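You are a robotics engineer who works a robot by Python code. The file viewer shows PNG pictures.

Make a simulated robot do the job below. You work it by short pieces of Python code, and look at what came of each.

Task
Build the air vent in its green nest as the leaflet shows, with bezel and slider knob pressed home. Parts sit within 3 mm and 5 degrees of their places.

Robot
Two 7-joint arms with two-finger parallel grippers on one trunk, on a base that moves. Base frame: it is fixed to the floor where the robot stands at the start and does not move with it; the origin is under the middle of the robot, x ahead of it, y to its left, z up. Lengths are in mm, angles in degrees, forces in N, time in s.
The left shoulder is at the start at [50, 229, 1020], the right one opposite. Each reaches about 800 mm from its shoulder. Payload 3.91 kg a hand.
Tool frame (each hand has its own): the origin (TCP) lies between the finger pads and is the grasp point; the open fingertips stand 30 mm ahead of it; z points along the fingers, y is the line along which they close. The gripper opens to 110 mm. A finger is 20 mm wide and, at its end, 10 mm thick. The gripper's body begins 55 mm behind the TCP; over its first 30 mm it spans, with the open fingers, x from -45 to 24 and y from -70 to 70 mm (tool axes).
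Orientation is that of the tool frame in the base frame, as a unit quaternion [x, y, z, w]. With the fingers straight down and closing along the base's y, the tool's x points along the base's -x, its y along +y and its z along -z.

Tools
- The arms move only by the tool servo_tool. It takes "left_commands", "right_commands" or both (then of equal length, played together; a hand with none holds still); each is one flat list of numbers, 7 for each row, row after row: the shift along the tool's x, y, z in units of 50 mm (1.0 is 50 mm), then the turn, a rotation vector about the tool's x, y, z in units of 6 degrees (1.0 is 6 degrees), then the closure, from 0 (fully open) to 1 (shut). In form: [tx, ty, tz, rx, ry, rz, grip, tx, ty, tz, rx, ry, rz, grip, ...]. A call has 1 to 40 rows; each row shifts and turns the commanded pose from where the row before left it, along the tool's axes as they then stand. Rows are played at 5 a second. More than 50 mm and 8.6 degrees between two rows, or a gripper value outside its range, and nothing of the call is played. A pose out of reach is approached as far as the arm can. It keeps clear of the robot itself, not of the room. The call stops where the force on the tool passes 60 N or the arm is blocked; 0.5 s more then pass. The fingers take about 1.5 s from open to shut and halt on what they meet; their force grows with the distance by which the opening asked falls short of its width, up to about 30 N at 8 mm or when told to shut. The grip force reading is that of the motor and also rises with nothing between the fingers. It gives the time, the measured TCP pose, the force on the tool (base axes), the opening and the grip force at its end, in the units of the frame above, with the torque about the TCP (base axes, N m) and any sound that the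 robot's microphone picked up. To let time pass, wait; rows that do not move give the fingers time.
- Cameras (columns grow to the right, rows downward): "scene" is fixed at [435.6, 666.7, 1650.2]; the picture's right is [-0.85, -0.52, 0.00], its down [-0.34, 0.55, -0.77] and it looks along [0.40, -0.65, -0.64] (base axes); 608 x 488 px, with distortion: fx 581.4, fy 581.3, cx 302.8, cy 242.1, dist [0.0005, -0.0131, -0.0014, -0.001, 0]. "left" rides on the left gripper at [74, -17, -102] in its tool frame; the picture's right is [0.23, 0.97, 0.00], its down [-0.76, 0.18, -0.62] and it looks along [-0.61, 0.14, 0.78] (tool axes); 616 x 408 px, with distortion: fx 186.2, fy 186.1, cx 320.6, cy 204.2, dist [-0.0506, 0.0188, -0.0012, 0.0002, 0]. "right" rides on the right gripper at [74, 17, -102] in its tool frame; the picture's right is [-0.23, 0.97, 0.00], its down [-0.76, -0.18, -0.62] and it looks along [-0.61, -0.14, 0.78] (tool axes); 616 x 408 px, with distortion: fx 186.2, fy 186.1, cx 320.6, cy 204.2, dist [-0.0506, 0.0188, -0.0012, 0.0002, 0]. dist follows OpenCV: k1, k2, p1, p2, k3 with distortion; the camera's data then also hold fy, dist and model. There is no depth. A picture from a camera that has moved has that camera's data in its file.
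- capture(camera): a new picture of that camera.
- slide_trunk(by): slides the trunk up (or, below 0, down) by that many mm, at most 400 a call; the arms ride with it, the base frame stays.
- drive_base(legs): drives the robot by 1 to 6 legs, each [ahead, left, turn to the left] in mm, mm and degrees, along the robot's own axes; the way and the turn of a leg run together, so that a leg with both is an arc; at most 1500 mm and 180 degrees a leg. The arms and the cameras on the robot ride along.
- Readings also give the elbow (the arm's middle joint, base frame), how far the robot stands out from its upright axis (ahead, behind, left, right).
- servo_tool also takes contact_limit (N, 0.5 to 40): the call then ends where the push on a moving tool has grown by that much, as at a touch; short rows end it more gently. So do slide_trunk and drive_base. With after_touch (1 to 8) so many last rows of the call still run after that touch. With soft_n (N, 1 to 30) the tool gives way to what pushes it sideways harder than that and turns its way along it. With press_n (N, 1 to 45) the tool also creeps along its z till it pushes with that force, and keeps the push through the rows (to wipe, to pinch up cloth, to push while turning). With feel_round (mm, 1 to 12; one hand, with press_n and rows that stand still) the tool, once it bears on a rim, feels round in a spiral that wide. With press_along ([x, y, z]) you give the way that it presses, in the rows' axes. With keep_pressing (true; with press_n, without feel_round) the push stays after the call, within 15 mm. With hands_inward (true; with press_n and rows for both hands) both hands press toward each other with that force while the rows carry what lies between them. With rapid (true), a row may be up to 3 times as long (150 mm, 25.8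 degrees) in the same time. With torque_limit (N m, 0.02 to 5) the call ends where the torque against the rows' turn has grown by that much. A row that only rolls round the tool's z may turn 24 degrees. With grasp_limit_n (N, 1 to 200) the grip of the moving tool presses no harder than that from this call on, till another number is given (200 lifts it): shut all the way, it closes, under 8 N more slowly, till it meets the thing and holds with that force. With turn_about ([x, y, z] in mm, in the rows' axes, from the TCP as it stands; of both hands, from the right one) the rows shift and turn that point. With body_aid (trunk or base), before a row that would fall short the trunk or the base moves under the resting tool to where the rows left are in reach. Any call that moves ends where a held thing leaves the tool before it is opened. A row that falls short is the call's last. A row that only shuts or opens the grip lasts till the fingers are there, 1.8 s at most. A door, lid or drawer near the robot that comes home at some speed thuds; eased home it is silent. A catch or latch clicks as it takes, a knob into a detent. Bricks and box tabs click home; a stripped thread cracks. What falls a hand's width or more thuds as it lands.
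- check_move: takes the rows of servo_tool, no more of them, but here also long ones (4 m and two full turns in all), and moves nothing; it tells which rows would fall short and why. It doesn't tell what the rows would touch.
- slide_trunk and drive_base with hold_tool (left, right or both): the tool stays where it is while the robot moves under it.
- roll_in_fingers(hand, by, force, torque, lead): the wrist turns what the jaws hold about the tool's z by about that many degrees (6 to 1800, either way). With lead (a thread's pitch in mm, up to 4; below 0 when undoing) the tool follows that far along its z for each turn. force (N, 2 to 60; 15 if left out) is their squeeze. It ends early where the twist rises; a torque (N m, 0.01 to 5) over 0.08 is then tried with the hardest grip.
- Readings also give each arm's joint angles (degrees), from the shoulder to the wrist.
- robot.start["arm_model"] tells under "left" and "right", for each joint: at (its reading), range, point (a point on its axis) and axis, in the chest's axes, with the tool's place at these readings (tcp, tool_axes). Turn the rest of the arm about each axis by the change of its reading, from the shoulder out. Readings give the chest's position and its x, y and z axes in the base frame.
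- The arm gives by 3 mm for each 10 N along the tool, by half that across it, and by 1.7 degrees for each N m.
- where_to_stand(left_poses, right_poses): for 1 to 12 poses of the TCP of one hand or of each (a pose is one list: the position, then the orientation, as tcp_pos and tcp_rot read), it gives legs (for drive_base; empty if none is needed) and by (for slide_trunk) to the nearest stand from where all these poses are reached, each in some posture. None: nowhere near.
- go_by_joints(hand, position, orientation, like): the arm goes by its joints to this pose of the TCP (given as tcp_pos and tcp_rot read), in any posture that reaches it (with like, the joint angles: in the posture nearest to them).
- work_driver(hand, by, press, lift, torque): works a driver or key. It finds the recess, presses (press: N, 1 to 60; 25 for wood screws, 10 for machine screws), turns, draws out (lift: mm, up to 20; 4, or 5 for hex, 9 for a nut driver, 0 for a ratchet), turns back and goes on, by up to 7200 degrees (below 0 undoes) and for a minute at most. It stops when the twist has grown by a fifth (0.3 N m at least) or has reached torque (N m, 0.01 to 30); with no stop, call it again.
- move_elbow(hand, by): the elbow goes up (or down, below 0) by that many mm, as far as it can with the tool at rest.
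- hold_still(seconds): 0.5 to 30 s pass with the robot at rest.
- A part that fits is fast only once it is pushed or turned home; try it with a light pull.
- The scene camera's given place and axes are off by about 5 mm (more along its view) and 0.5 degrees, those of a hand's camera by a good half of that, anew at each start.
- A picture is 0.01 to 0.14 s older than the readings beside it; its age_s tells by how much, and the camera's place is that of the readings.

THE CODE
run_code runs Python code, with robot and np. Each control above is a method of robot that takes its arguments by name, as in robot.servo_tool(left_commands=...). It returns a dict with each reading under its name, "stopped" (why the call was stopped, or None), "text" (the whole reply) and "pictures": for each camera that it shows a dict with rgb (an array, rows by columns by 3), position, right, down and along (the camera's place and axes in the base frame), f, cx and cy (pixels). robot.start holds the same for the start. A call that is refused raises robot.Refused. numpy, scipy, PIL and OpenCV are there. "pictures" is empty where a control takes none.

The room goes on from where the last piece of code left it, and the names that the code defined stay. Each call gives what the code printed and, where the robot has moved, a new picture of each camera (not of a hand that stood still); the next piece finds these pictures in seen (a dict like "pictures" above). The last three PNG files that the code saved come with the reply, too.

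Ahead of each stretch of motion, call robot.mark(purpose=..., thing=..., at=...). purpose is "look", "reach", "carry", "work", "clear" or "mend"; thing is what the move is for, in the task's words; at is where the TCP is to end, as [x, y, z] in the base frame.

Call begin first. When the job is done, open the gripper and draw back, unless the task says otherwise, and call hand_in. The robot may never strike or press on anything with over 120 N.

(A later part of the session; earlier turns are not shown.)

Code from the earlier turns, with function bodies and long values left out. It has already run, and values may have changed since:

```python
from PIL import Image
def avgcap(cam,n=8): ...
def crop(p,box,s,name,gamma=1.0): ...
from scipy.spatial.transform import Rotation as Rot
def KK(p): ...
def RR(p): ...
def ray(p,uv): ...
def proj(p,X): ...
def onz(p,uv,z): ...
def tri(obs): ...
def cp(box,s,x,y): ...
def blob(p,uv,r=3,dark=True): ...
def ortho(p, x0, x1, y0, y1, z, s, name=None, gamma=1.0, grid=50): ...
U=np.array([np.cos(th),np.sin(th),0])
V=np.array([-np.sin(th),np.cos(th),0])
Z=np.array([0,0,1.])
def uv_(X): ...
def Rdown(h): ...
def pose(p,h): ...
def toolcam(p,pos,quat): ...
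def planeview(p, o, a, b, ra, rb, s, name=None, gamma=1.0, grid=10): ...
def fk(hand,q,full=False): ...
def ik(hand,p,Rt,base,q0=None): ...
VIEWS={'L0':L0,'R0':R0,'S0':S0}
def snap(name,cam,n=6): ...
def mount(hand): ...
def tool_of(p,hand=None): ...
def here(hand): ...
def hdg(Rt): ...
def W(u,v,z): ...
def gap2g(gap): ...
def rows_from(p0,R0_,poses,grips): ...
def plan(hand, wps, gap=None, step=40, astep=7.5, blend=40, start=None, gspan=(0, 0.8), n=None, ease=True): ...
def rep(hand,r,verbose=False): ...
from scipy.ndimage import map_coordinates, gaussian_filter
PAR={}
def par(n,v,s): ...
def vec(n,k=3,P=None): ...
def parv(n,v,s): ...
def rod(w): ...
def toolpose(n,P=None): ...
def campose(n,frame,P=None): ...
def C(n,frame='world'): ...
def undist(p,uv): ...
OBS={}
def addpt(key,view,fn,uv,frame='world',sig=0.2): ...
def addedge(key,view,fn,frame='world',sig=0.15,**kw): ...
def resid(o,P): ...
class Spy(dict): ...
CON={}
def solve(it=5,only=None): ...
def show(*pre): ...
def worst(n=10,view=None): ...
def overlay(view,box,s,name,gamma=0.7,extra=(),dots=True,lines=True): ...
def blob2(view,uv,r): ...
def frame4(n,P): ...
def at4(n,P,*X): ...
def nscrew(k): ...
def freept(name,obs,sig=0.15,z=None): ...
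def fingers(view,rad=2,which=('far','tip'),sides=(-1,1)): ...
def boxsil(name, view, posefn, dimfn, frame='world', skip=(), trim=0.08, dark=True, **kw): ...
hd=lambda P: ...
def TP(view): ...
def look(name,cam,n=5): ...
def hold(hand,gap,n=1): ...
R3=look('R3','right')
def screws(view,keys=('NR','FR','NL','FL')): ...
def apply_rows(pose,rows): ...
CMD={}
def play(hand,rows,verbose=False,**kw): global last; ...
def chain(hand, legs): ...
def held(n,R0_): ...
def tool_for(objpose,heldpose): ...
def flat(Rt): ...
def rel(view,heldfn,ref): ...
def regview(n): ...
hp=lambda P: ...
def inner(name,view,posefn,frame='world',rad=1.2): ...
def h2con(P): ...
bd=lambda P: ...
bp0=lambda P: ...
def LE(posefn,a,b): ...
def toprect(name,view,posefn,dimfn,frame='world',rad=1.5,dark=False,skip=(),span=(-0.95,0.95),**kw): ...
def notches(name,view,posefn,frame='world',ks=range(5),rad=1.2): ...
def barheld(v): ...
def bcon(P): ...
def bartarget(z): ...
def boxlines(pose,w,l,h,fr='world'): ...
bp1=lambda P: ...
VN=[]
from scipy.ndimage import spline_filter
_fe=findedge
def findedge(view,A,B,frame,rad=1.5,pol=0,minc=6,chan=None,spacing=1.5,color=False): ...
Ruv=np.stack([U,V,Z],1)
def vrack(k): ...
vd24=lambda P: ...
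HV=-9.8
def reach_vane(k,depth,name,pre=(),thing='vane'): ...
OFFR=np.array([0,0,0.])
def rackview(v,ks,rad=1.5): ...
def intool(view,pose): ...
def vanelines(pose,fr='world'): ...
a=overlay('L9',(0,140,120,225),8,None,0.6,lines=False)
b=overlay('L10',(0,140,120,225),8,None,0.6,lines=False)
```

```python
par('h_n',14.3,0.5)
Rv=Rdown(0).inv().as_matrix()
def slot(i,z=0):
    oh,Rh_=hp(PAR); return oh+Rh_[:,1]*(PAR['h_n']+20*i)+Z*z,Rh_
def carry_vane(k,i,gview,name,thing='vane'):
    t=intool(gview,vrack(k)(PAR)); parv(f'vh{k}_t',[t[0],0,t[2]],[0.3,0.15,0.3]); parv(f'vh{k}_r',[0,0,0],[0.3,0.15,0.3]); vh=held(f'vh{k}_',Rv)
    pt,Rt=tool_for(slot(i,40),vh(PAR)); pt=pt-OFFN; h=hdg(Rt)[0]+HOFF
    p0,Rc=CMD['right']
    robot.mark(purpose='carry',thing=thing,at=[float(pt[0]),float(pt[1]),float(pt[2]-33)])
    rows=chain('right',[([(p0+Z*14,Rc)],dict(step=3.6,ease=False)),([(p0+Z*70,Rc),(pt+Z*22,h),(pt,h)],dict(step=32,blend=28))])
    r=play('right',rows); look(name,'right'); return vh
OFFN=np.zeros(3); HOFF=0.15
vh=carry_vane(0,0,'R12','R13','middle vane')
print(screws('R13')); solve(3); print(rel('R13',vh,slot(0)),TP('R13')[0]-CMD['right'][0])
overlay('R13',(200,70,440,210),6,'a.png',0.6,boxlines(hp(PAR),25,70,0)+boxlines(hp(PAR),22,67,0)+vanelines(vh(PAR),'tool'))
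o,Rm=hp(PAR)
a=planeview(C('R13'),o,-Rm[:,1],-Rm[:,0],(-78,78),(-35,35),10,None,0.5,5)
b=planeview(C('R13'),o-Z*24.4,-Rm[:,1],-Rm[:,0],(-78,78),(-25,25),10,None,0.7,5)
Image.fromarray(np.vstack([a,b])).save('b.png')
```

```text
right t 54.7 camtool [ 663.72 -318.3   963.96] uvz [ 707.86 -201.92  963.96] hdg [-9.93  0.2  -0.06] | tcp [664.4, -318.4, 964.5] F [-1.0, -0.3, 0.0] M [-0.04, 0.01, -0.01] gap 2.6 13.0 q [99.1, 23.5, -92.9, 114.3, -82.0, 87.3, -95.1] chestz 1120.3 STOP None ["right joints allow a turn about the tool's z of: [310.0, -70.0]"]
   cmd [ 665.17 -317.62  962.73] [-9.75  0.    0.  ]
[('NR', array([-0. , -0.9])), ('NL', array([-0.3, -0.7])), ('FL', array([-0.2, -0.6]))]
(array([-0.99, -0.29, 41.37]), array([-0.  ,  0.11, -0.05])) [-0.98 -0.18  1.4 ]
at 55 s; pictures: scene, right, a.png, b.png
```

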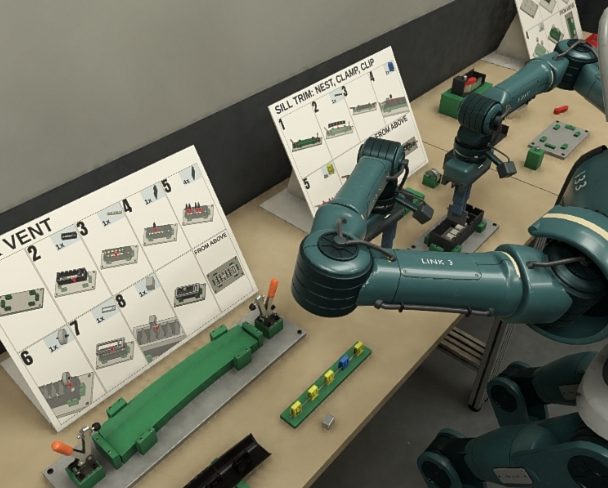

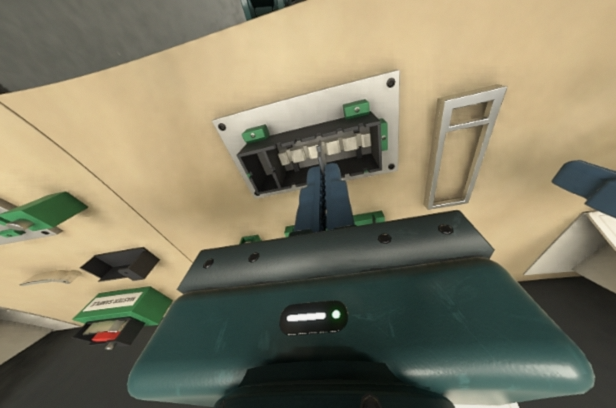

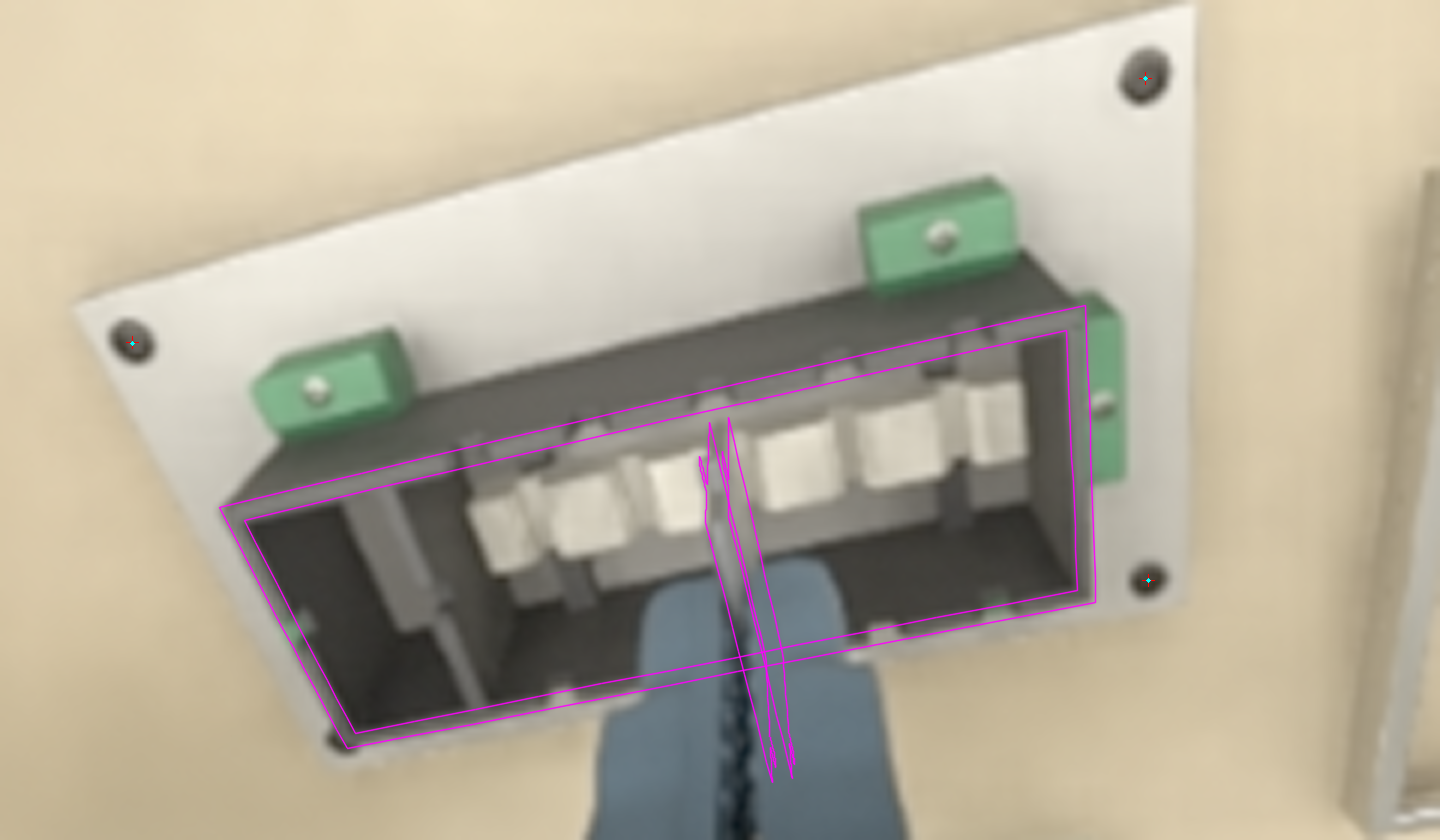

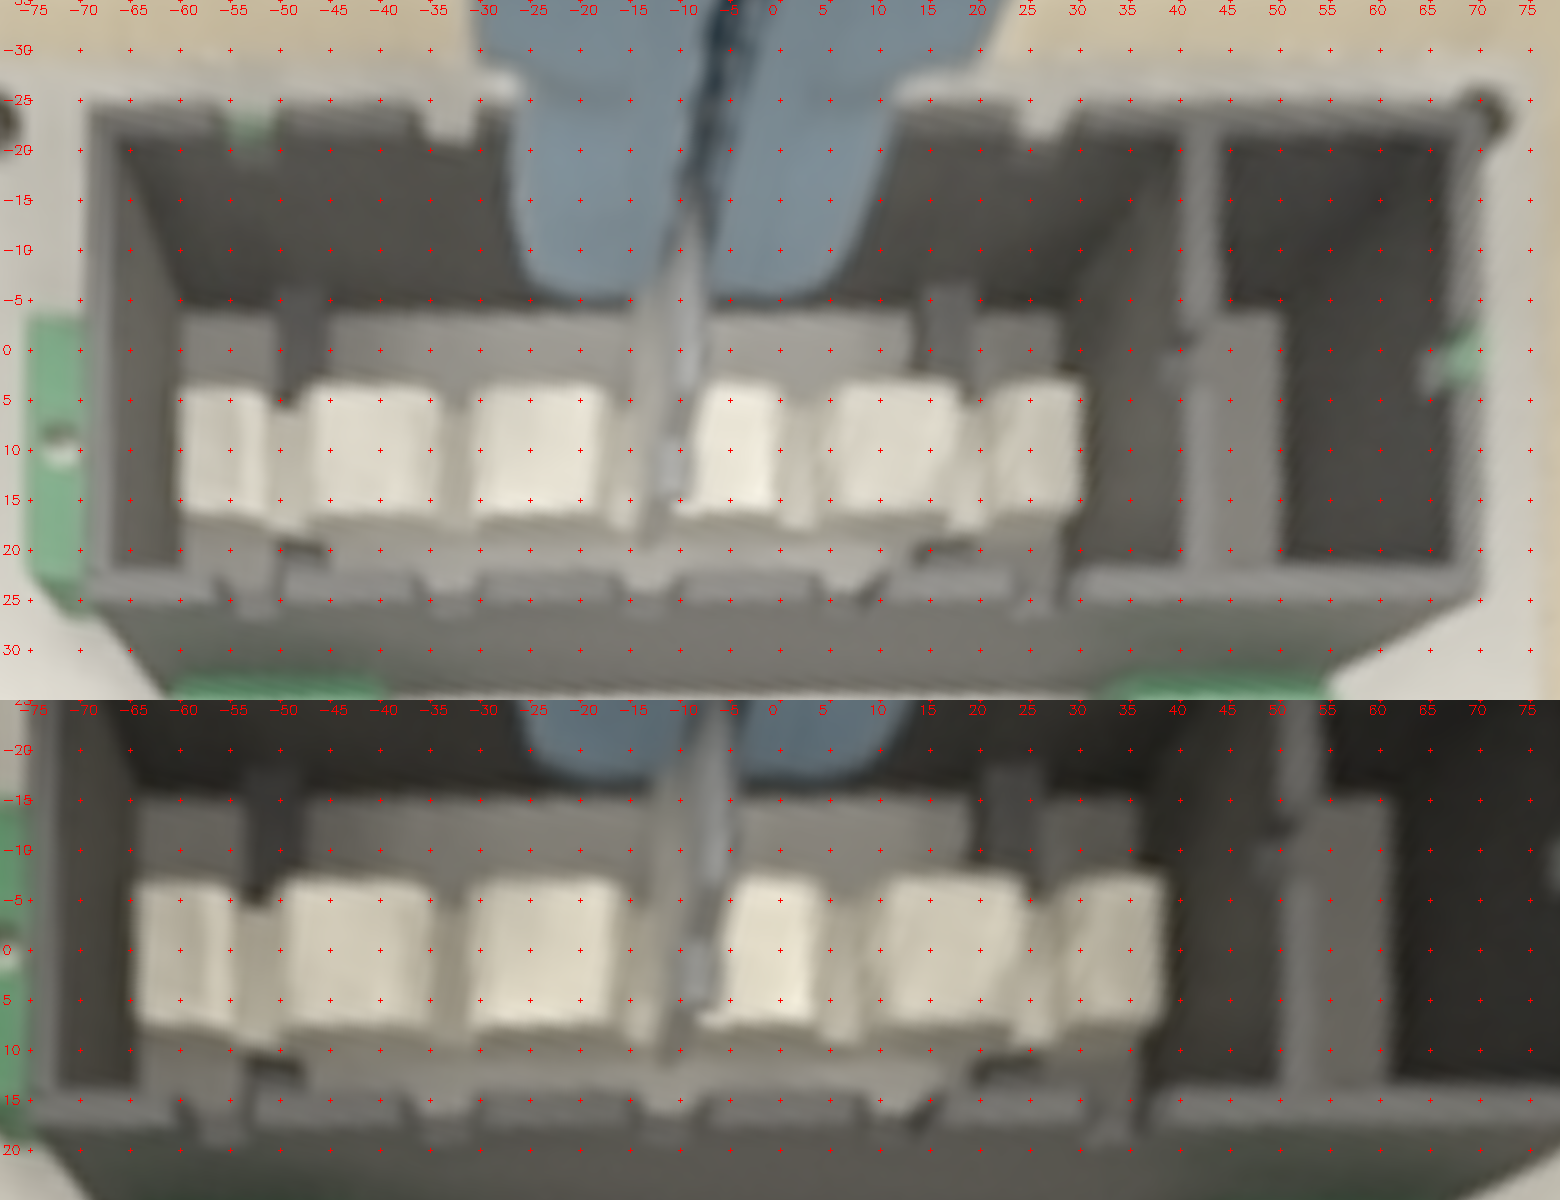

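```python
CON['h2']=(h2con,np.array([0.5,0.8,0.5,0.2]))
par('h_w2',24.9,0.3); par('h_l2',69.8,0.5)
def housingview(v,posefn=None,rad=1.5,tag='hp'):
    pf=posefn or hp
    E=lambda key,a,b,**kw:addedge(tag+key,v,LE(pf,a,b),rad=rad,color=True,minc=3,sig=0.2,**kw)
    E('nb',lambda P:(-P['h_w2'],-33,-P['h_h']),lambda P:(-P['h_w2'],33,-P['h_h']))
    E('lt',lambda P:(-22,P['h_l2'],0),lambda P:(22,P['h_l2'],0))
    E('rt1',lambda P:(-22,-P['h_l2'],0),lambda P:(-6,-P['h_l2'],0))
    E('rt2',lambda P:(6,-P['h_l2'],0),lambda P:(18,-P['h_l2'],0))
    E('ft1',lambda P:(P['h_w2'],-64,0),lambda P:(P['h_w2'],-45,0))
    E('ft2',lambda P:(P['h_w2'],59,0),lambda P:(P['h_w2'],68,0))
    for j,(a,b) in enumerate(((-66,-33),(59,67),(-1,9),(19,29))):
        E(f'nt{j}',(-25,a,0),(-25,b,0))
    E('ni',(-22,-65,0),(-22,-52,0))
def notchscan(v,x=-23.5,posefn=None,z=-1.0):
    o,Rm=(posefn or hp)(PAR); ys=np.arange(-40,68,0.1)
    pr=np.mean([map_coordinates(VIEWS[v]['g'],proj(C(v),o+np.outer(ys,Rm[:,1])+xx*Rm[:,0]+Z*z)[:,::-1].T,order=3) for xx in(x-.5,x,x+.5)],0)
    g=np.abs(gaussian_filter(pr,4,order=1)); out=[]
    for i in range(-2,3):
        c=14+20*i; a=(ys>c-4.5)&(ys<c-1); b=(ys>c+1)&(ys<c+4.5)
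        ya,yb=ys[a][np.argmax(g[a])],ys[b][np.argmax(g[b])]; out.append((round((ya+yb)/2-20*i,1),round(yb-ya,1)))
    return np.array(out).T
for it in range(2): housingview('R13'); solve(3)
show('h2','h_','nest','mt_r'); worst(view='R13'); print(notchscan('R13')); print(notchscan('R13',24)); print(notchscan('R13',0,z=-24.6))
print(rel('R13',vh,slot(0)))
overlay('R13',(200,70,440,210),6,'a.png',0.6)
a=overlay('R12',(295,125,355,185),12,None,0.6,lines=False); b=overlay('R13',(295,125,355,185),12,None,0.6,lines=False)
Image.fromarray(np.hstack([a,b])).save('b.png')
```

```text
mt_right0=3.50±0.22; mt_right1=-2.68±0.11; mt_right2=-4.65±0.31; nest0=662.96±0.14; nest1=-332.72±0.16; nest2=859.36±0.36; nest3=-9.81±0.04; h_w=24.78±0.04; h_l=69.60±0.09; h_h=39.05±0.20; h2_0=663.36±0.22; h2_1=-332.16±0.22; h2_2=898.41±0.54; h2_3=-9.75±0.07; h_t=2.65±0.04; h_p=-40.01±0.16; h_n=14.30±0.50; h_w2=24.88±0.11; h_l2=69.98±0.19
median 0.09 [(('R13', 'hplt'), 0.26), (('R13', 'hpni'), 0.14), (('R13', 'hpnt0'), 0.13), (('R13', 'hpnt2'), 0.11), (('R13', 'hpft1'), 0.1), (('R13', 'hpnt3'), 0.1), (('R13', 'hpnb'), 0.09), (('R13', 'hpnt1'), 0.09), (('R13', 'hpft2'), 0.08), (('R13', 'hprt1'), 0.08)]
[[14.9 14.  13.6 13.4 13.6]
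 [ 4.4  3.5  4.1  4.3  7.4]]
[[13.7 14.  12.6 13.4 13.4]
 [ 4.6  8.9  6.2  4.9  4.7]]
[[13.9 14.5 14.6 13.4 12.4]
 [ 5.   5.7  5.3  3.9  5.8]]
(array([-0.92, -0.02, 41.13]), array([-0.  ,  0.12, -0.2 ]))
at 55 s; pictures: a.png, b.png
```

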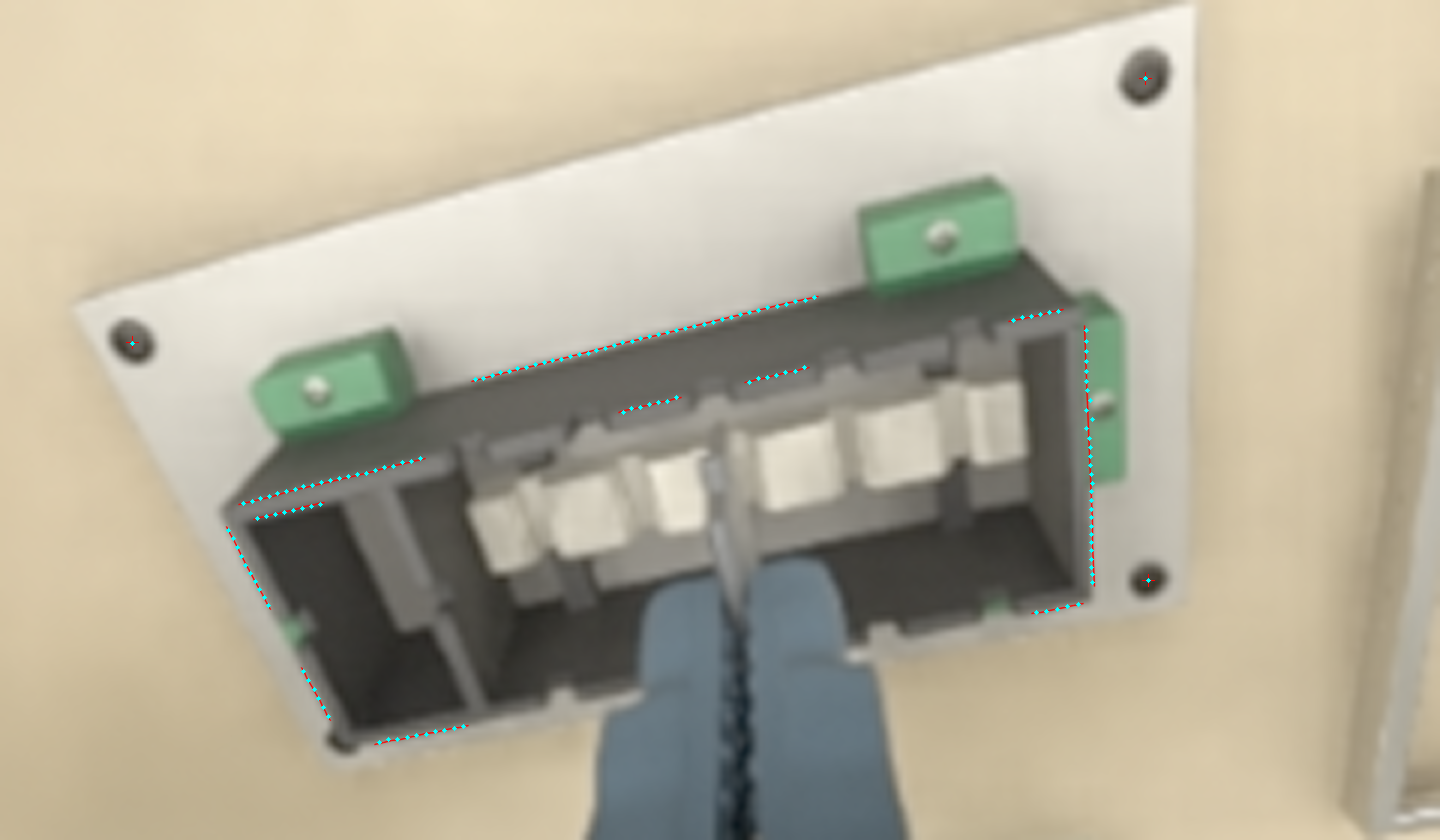

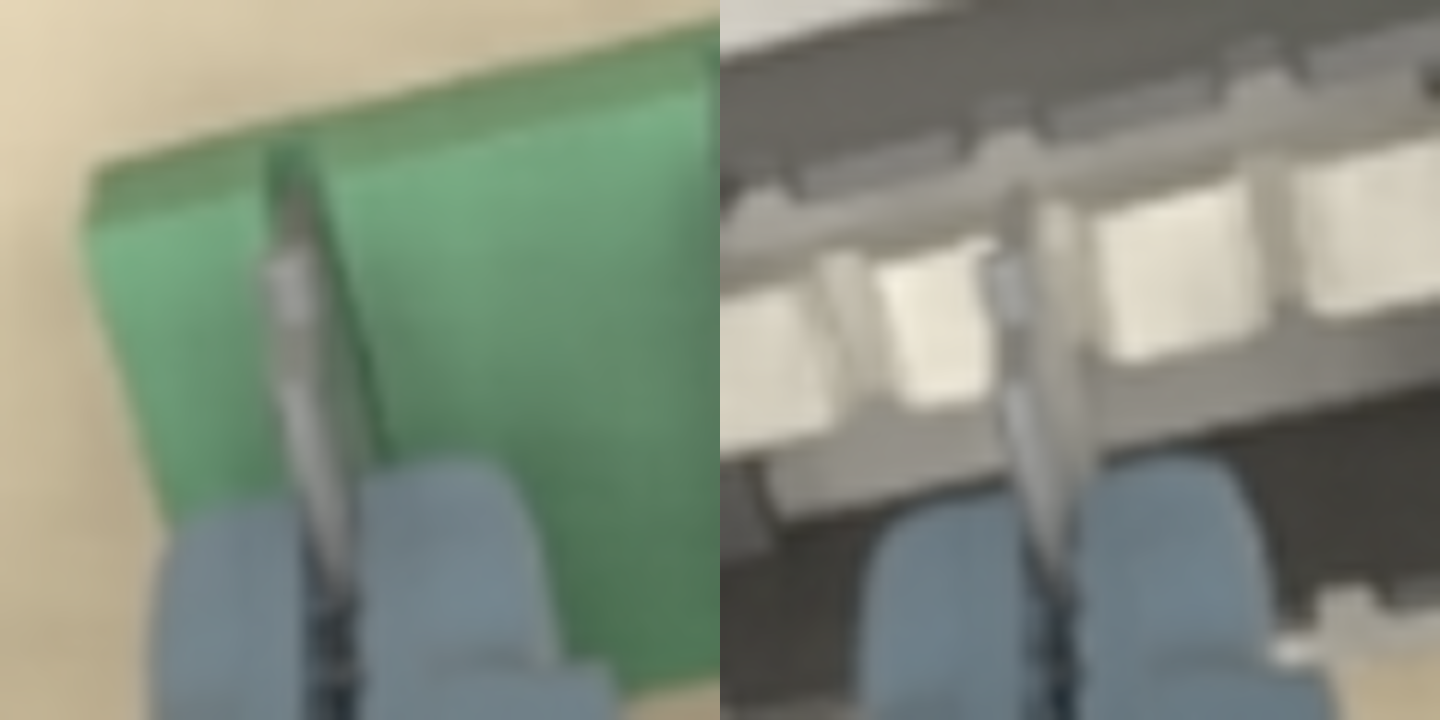

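```python
par('h_n',13.7,0.5)
def lower(hand,view,heldfn,ref,zt,step=2.2,gain=1.0,first=2.0,**kw):
    e,er=rel(view,heldfn,ref); p0,Rc=CMD[hand]; d=-gain*ref[1]@np.r_[e[:2],0]; dz=e[2]-zt
    Rn=Rot.from_euler('z',-er[2]*gain,degrees=True)*Rc if abs(er[2])>0.15 else Rc
    rows=chain(hand,[([(p0+d-Z*first,Rn)],dict(n=1)),([(p0+d-Z*dz,Rn)],dict(step=step,ease=False))])
    r=play(hand,rows,**kw)
    if r['stopped']:
        zz=(here(hand)[0][2]+r[hand+'_tcp_pos'][2])/2; CMD[hand]=(np.r_[CMD[hand][0][:2],zz-0.3],CMD[hand][1])
    return r
def nestlook(name,heldfn,ref,keys=('NR','NL','FL'),hv=True):
    look(name,'right'); s=screws(name,keys); solve(2,only=(f'vt_{name}_',f'vr_{name}_'))
    if hv: housingview(name)
    solve(3); worst(3,view=name); print(len(s),'screws; rel',rel(name,heldfn,ref()),'off',uv_(TP(name)[0]-CMD['right'][0]))
r=lower('right','R13',vh,slot(0),15.5,contact_limit=2.5,grasp_limit_n=20)
nestlook('R14',vh,lambda:slot(0))
a=overlay('R14',(275,105,375,195),8,None,0.6,lines=False); b=overlay('R14',(275,105,375,195),8,None,0.6,vanelines(vh(PAR),'tool'),dots=False)
Image.fromarray(np.hstack([a,b])).save('a.png')
overlay('R14',(180,70,460,230),5,'b.png',0.6)
print(notchscan('R14'))
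```

```text
right t 57.5 camtool [ 667.13 -317.95  938.7 ] uvz [ 711.16 -201.    938.7 ] hdg [-9.38  0.08  0.01] | tcp [664.7, -318.3, 937.6] F [-0.5, -0.4, -0.2] M [0.03, 0.0, 0.01] gap 2.6 17.9 q [96.4, 23.4, -95.1, 114.3, -85.5, 85.3, -95.5] chestz 1120.3 STOP None ["right joints allow a turn about the tool's z of: [270.0, -70.0]"]
   cmd [ 665.97 -318.35  937.1 ] [-9.55  0.    0.  ]
median 0.11 [(('R14', 'hpni'), 0.17), (('R14', 'hplt'), 0.16), (('R14', 'hpnt3'), 0.14)]
3 screws; rel (array([ 0.54,  0.19, 15.41]), array([-0.  ,  0.1 ,  0.32])) off [-0.39 -0.12  1.24]
[[14.2 13.8 13.4 13.4 13.6]
 [ 5.7  3.7  7.5  4.3  7.6]]
at 57 s; pictures: scene, right, a.png, b.png
```

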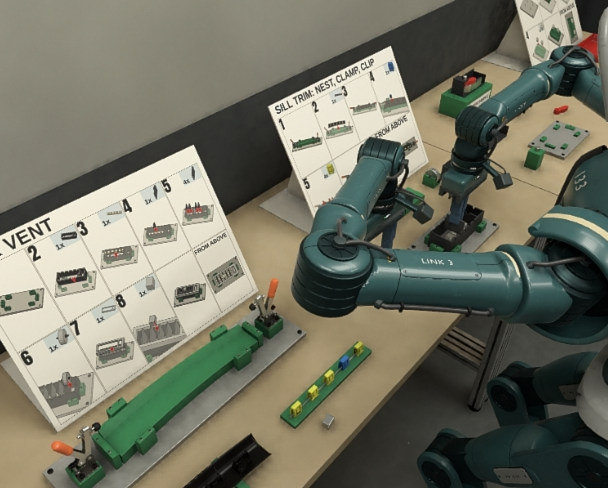

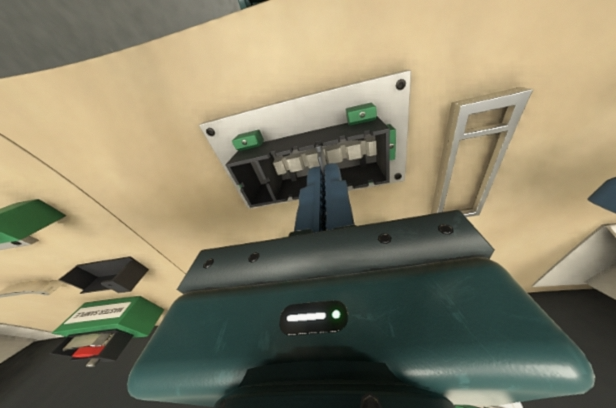

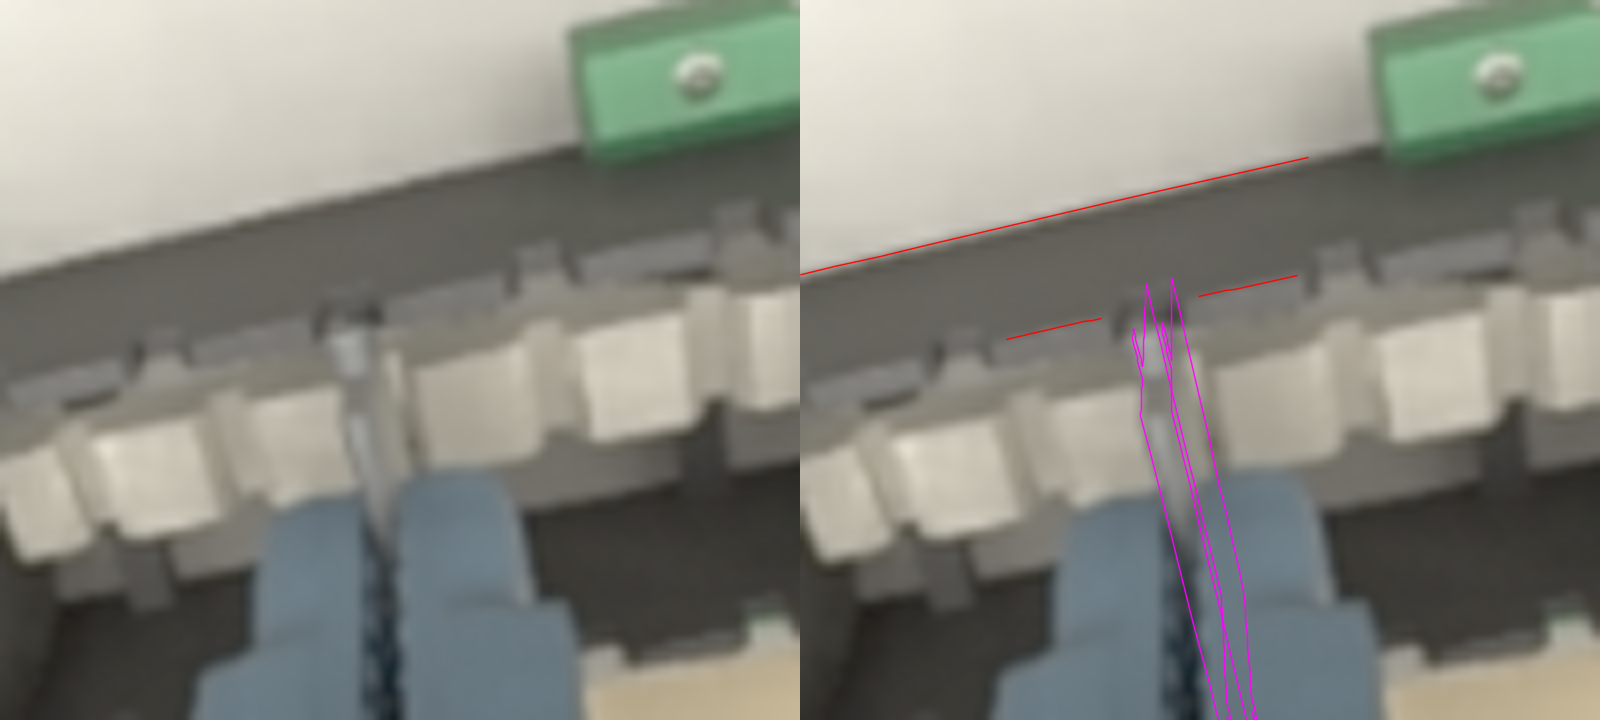

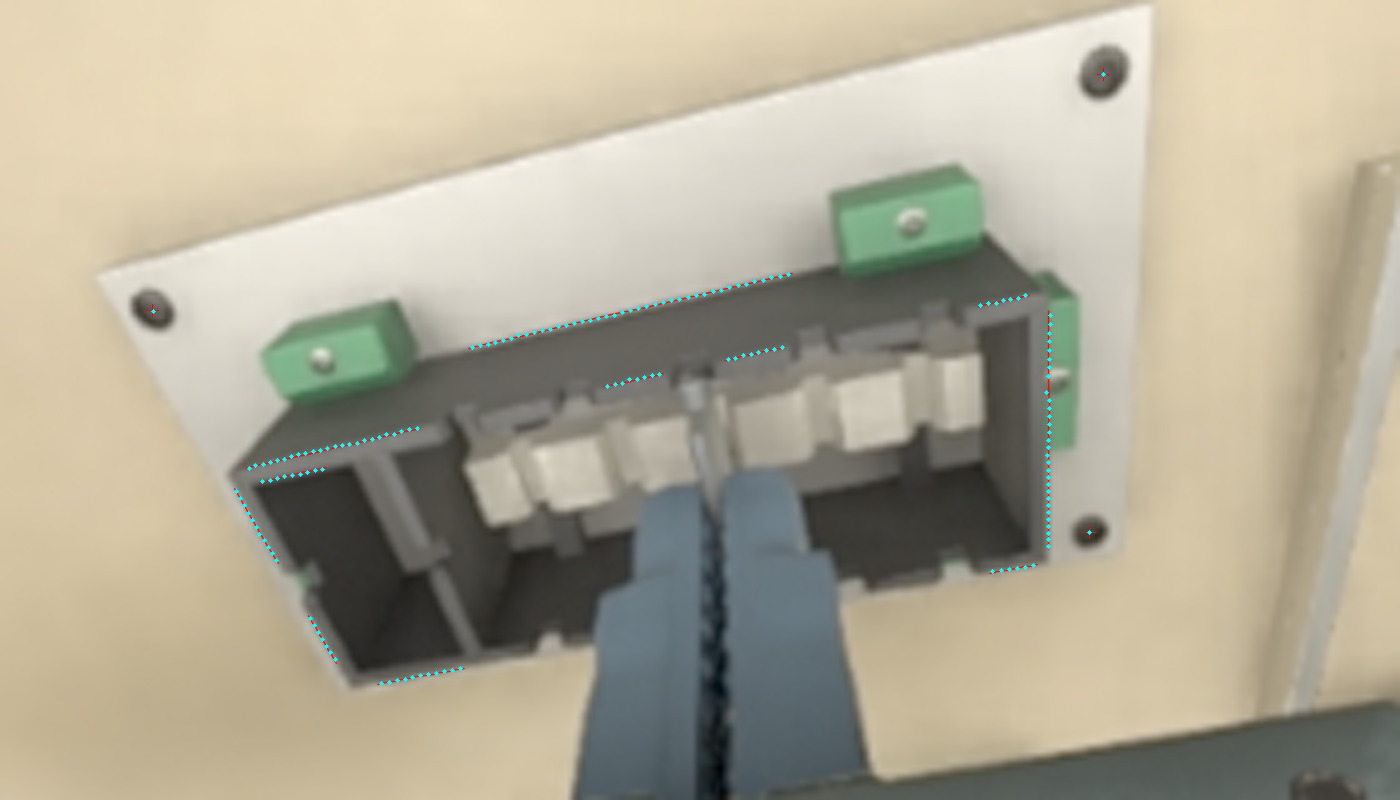

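```python
r=lower('right','R14',vh,slot(0),4.0,step=1.5,gain=0.7,first=1.5,contact_limit=2.5)
nestlook('R15',vh,lambda:slot(0))
def vshow(v,vh,name='a.png'):
    a=overlay(v,(275,105,375,195),8,None,0.6,lines=False); b=overlay(v,(275,105,375,195),8,None,0.6,vanelines(vh(PAR),'tool'),dots=False)
    Image.fromarray(np.hstack([a,b])).save(name)
vshow('R15',vh)
```

```text
right t 59.1 camtool [ 664.86 -319.25  932.24] uvz [ 709.15 -202.66  932.24] hdg [-10.08   0.13  -0.02] | tcp [665.4, -317.2, 933.2] F [-0.1, -0.3, -0.1] M [0.0, -0.04, -0.02] gap 2.6 18.1 q [95.9, 23.3, -95.4, 114.4, -86.2, 85.0, -94.8] chestz 1120.3 STOP stopped in row 6 (right hand): the force on the tool changed by as much as was asked; the commanded pose now lies on the row's line, as far along as the tool got ["right joints allow a turn about the tool's z of: [270.0, -70.0]", "stopped in row 6 (right hand): the force on the tool changed by as much as was asked; the commanded pose now lies on the row's line, as far along as the tool got"]
   cmd [ 665.57 -318.42  925.69] [-9.77  0.    0.  ]
median 0.11 [(('R15', 'hpni'), 0.19), (('R15', 'hpnt0'), 0.19), (('R15', 'hpft1'), 0.19)]
3 screws; rel (array([ 0.27,  0.61, 10.5 ]), array([-0.01,  0.13, -0.2 ])) off [-0.32  0.42  1.  ]
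at 59 s; pictures: scene, right, a.png
```

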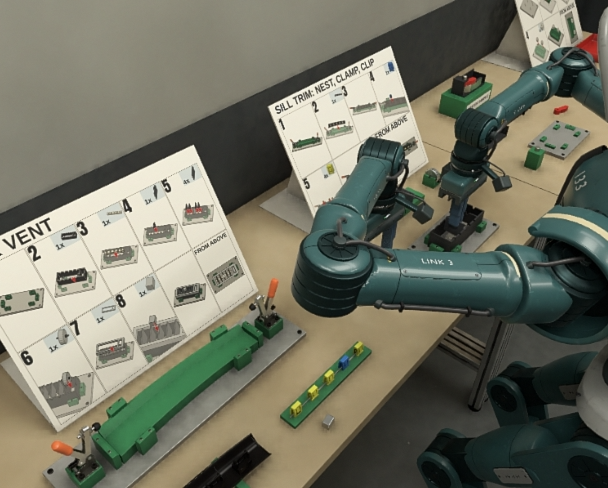

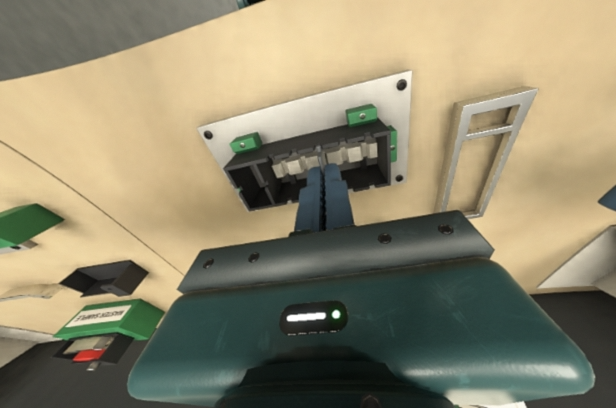

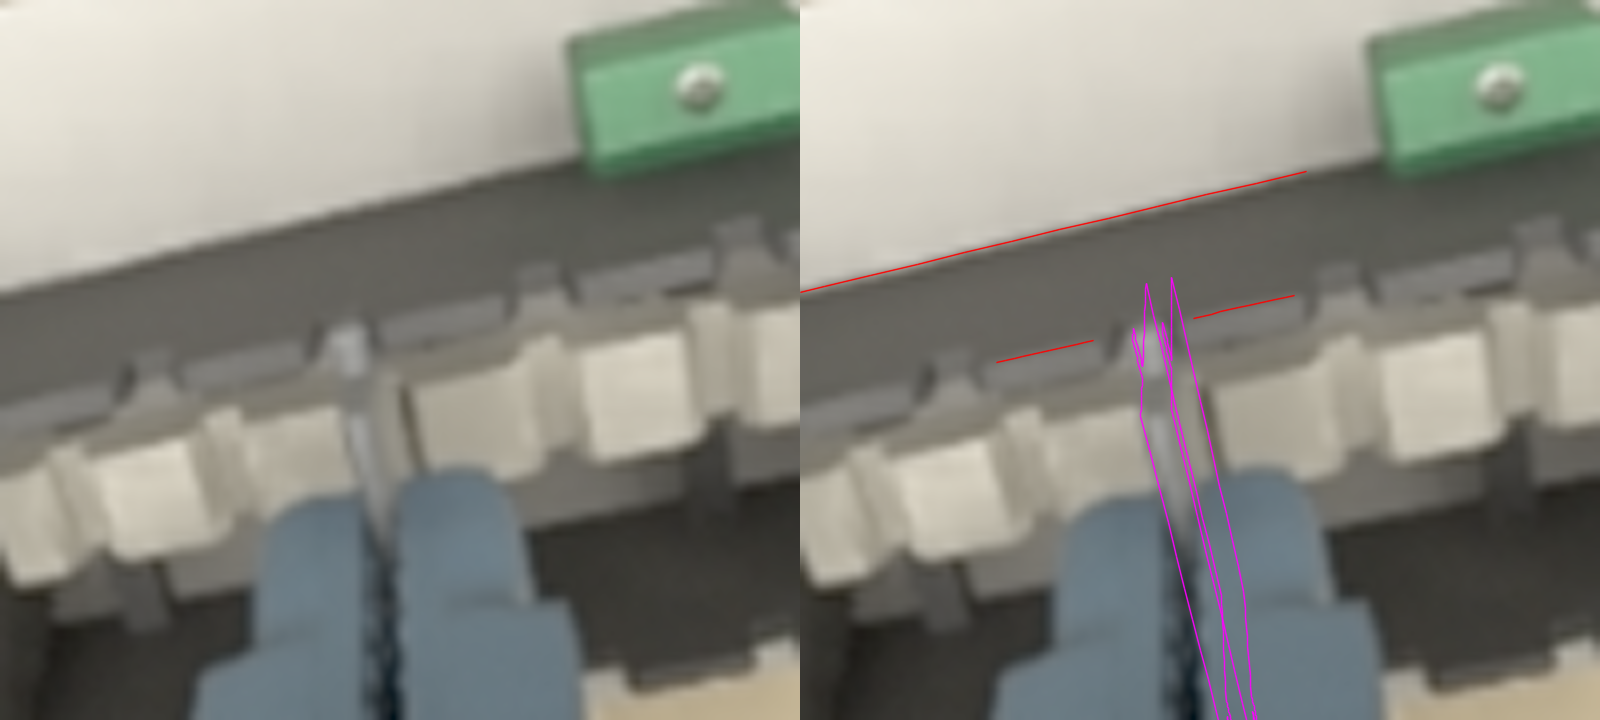

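```python
o,Rm=hp(PAR); L11=look('L11','left'); screws('L11',('FL',)); solve(2)
ims=[planeview(C(v),o+Rm[:,0]*x,-Rm[:,1],-Z,(-70,10),(-14,12),19,None,0.5,2) for v,x in(('R15',-25),('L7',22),('L11',22))]
Image.fromarray(np.vstack(ims)).save('a.png')
ims=[planeview(C(v),o+Rm[:,0]*x,-Rm[:,1],-Z,(-70,10),(-14,12),19,None,0.5,2) for v,x in(('R9',-22),('R15',22))]
Image.fromarray(np.vstack(ims)).save('b.png')
crop(R3,(335,75,375,150),18,'c.png',0.5)
```

```text
at 59 s; pictures: a.png, b.png, c.png
```

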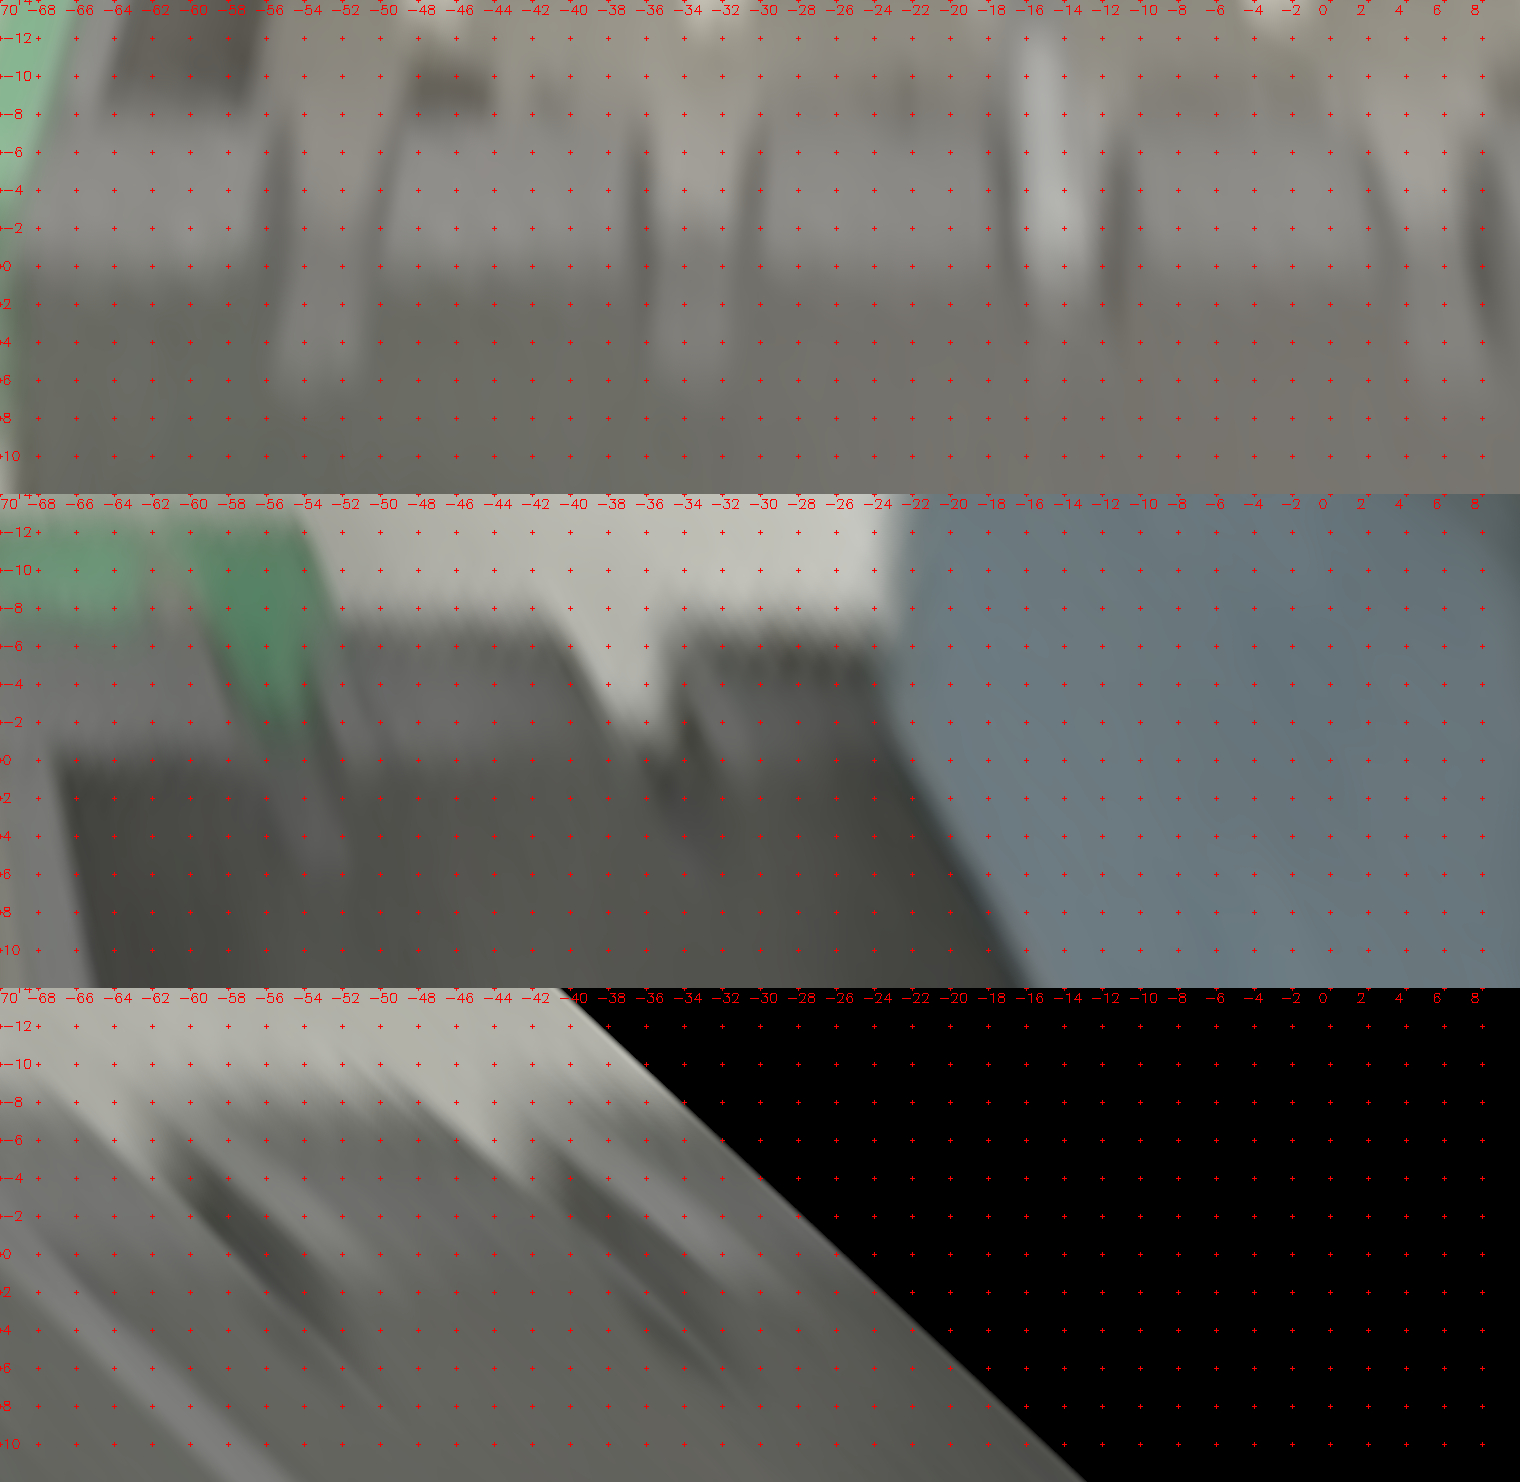

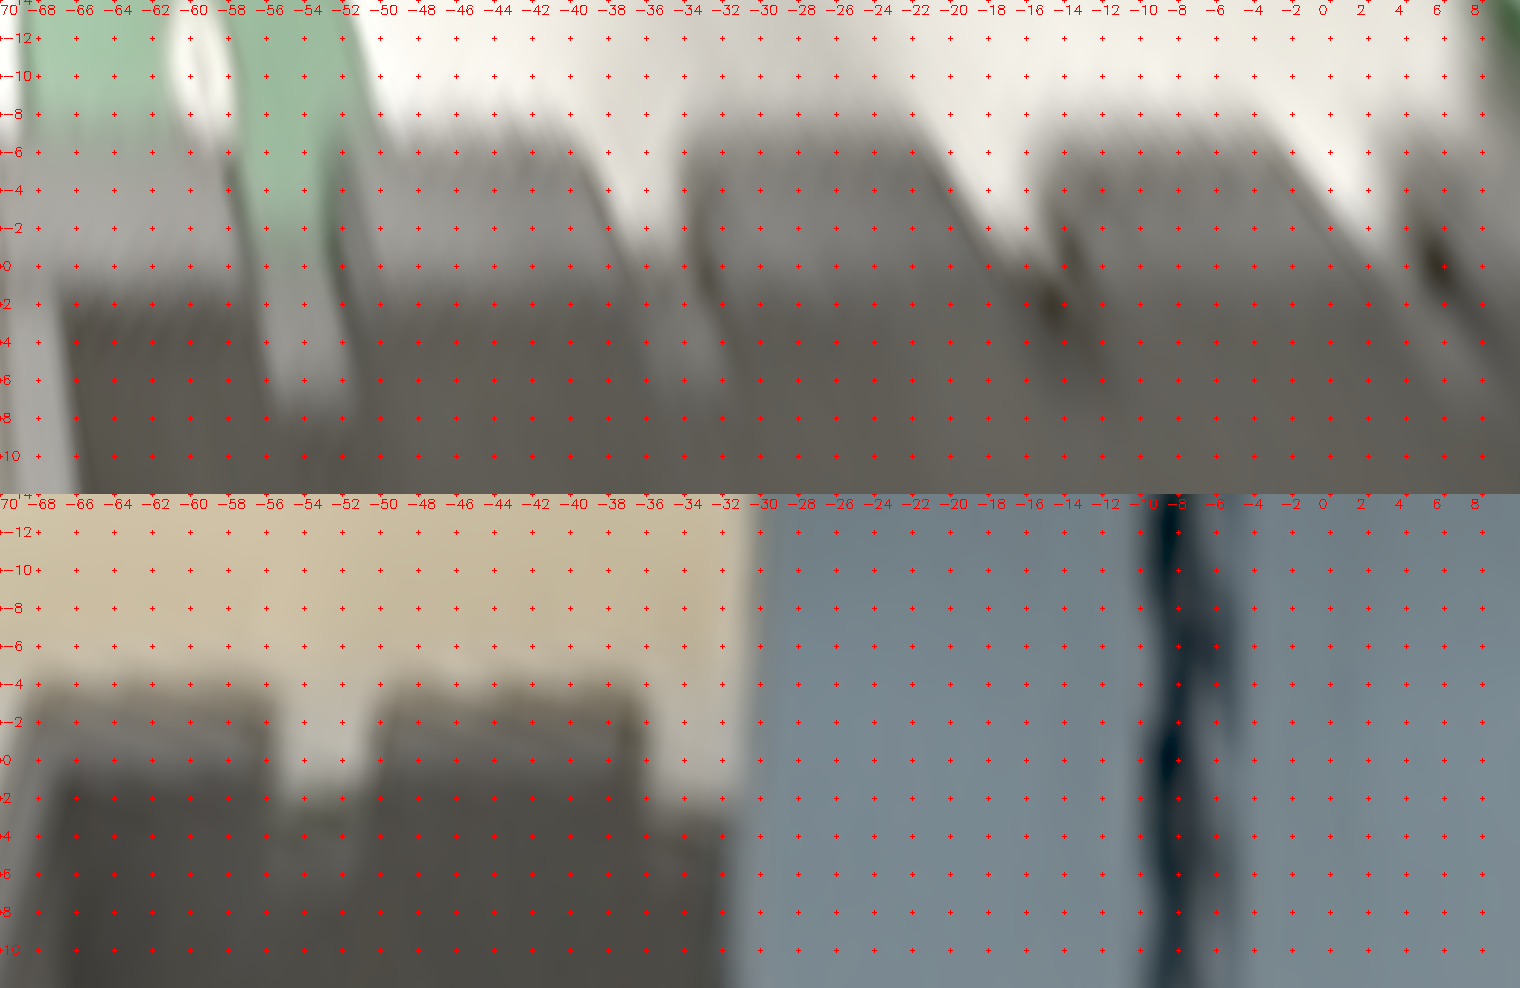

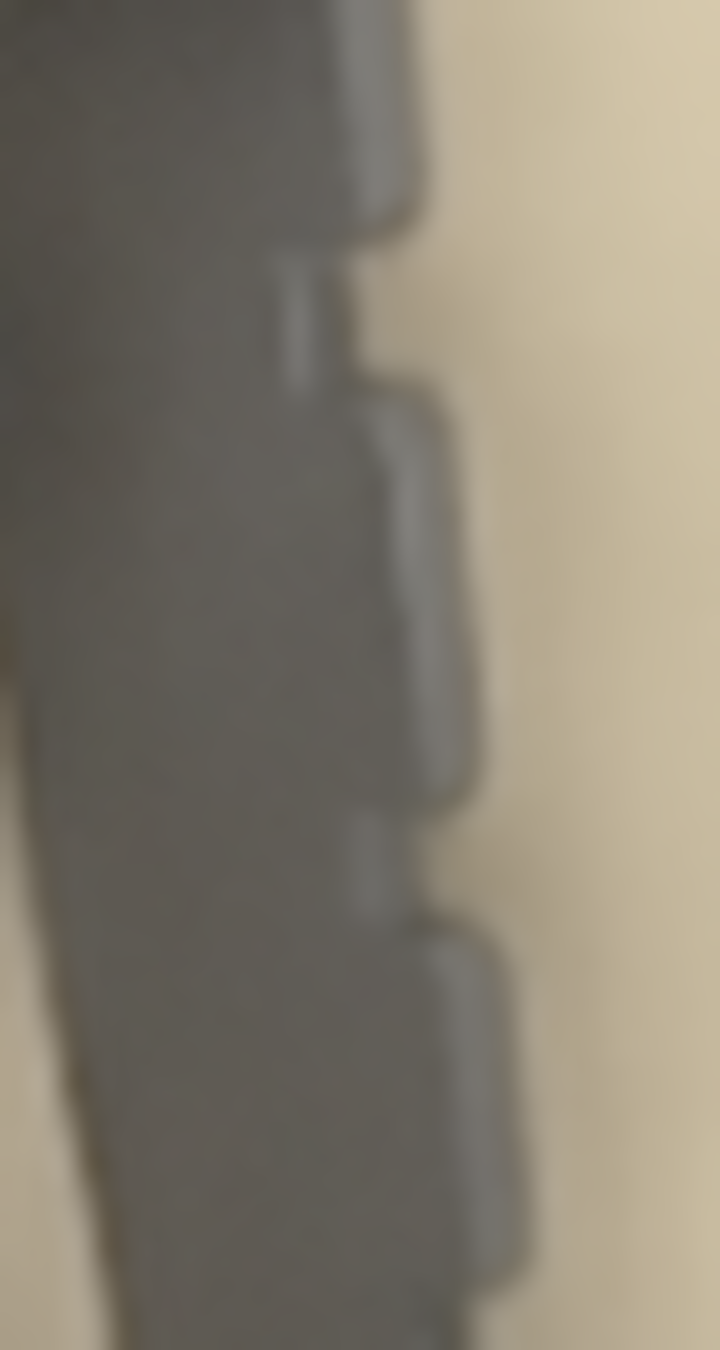

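```python
par('h_n',13.35,0.5)
r=lower('right','R15',vh,slot(0),3.5,step=1.3,gain=1.0,first=0.3,contact_limit=3)
nestlook('R16',vh,lambda:slot(0))
def wallview(v,name='b.png'):
    o,Rm=hp(PAR); planeview(C(v),o-Rm[:,0]*25,-Rm[:,1],-Z,(-66,40),(-14,12),15,name,0.5,2)
vshow('R16',vh); wallview('R16')
```

```text
right t 60.9 camtool [ 666.16 -319.02  929.37] uvz [ 710.39 -202.21  929.37] hdg [-9.99  0.1  -0.01] | tcp [666.3, -320.1, 929.3] F [-0.3, -0.1, -0.3] M [-0.02, 0.01, 0.0] gap 2.6 18.0 q [95.5, 23.4, -95.8, 114.4, -86.7, 84.7, -94.8] chestz 1120.3 STOP stopped in row 6 (right hand): the force on the tool changed by as much as was asked; the commanded pose now lies on the row's line, as far along as the tool got ["right joints allow a turn about the tool's z of: [270.0, -70.0]", "stopped in row 6 (right hand): the force on the tool changed by as much as was asked; the commanded pose now lies on the row's line, as far along as the tool got"]
   cmd [ 665.09 -319.31  925.44] [-9.57  0.    0.  ]
median 0.12 [(('R16', 'hpnt0'), 0.18), (('R16', 'hpnt2'), 0.16), (('R16', 'hprt1'), 0.15)]
3 screws; rel (array([0.65, 0.41, 6.48]), array([ 0.03,  0.12, -0.16])) off [0.41 0.8  0.44]
at 61 s; pictures: scene, right, a.png, b.png
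```

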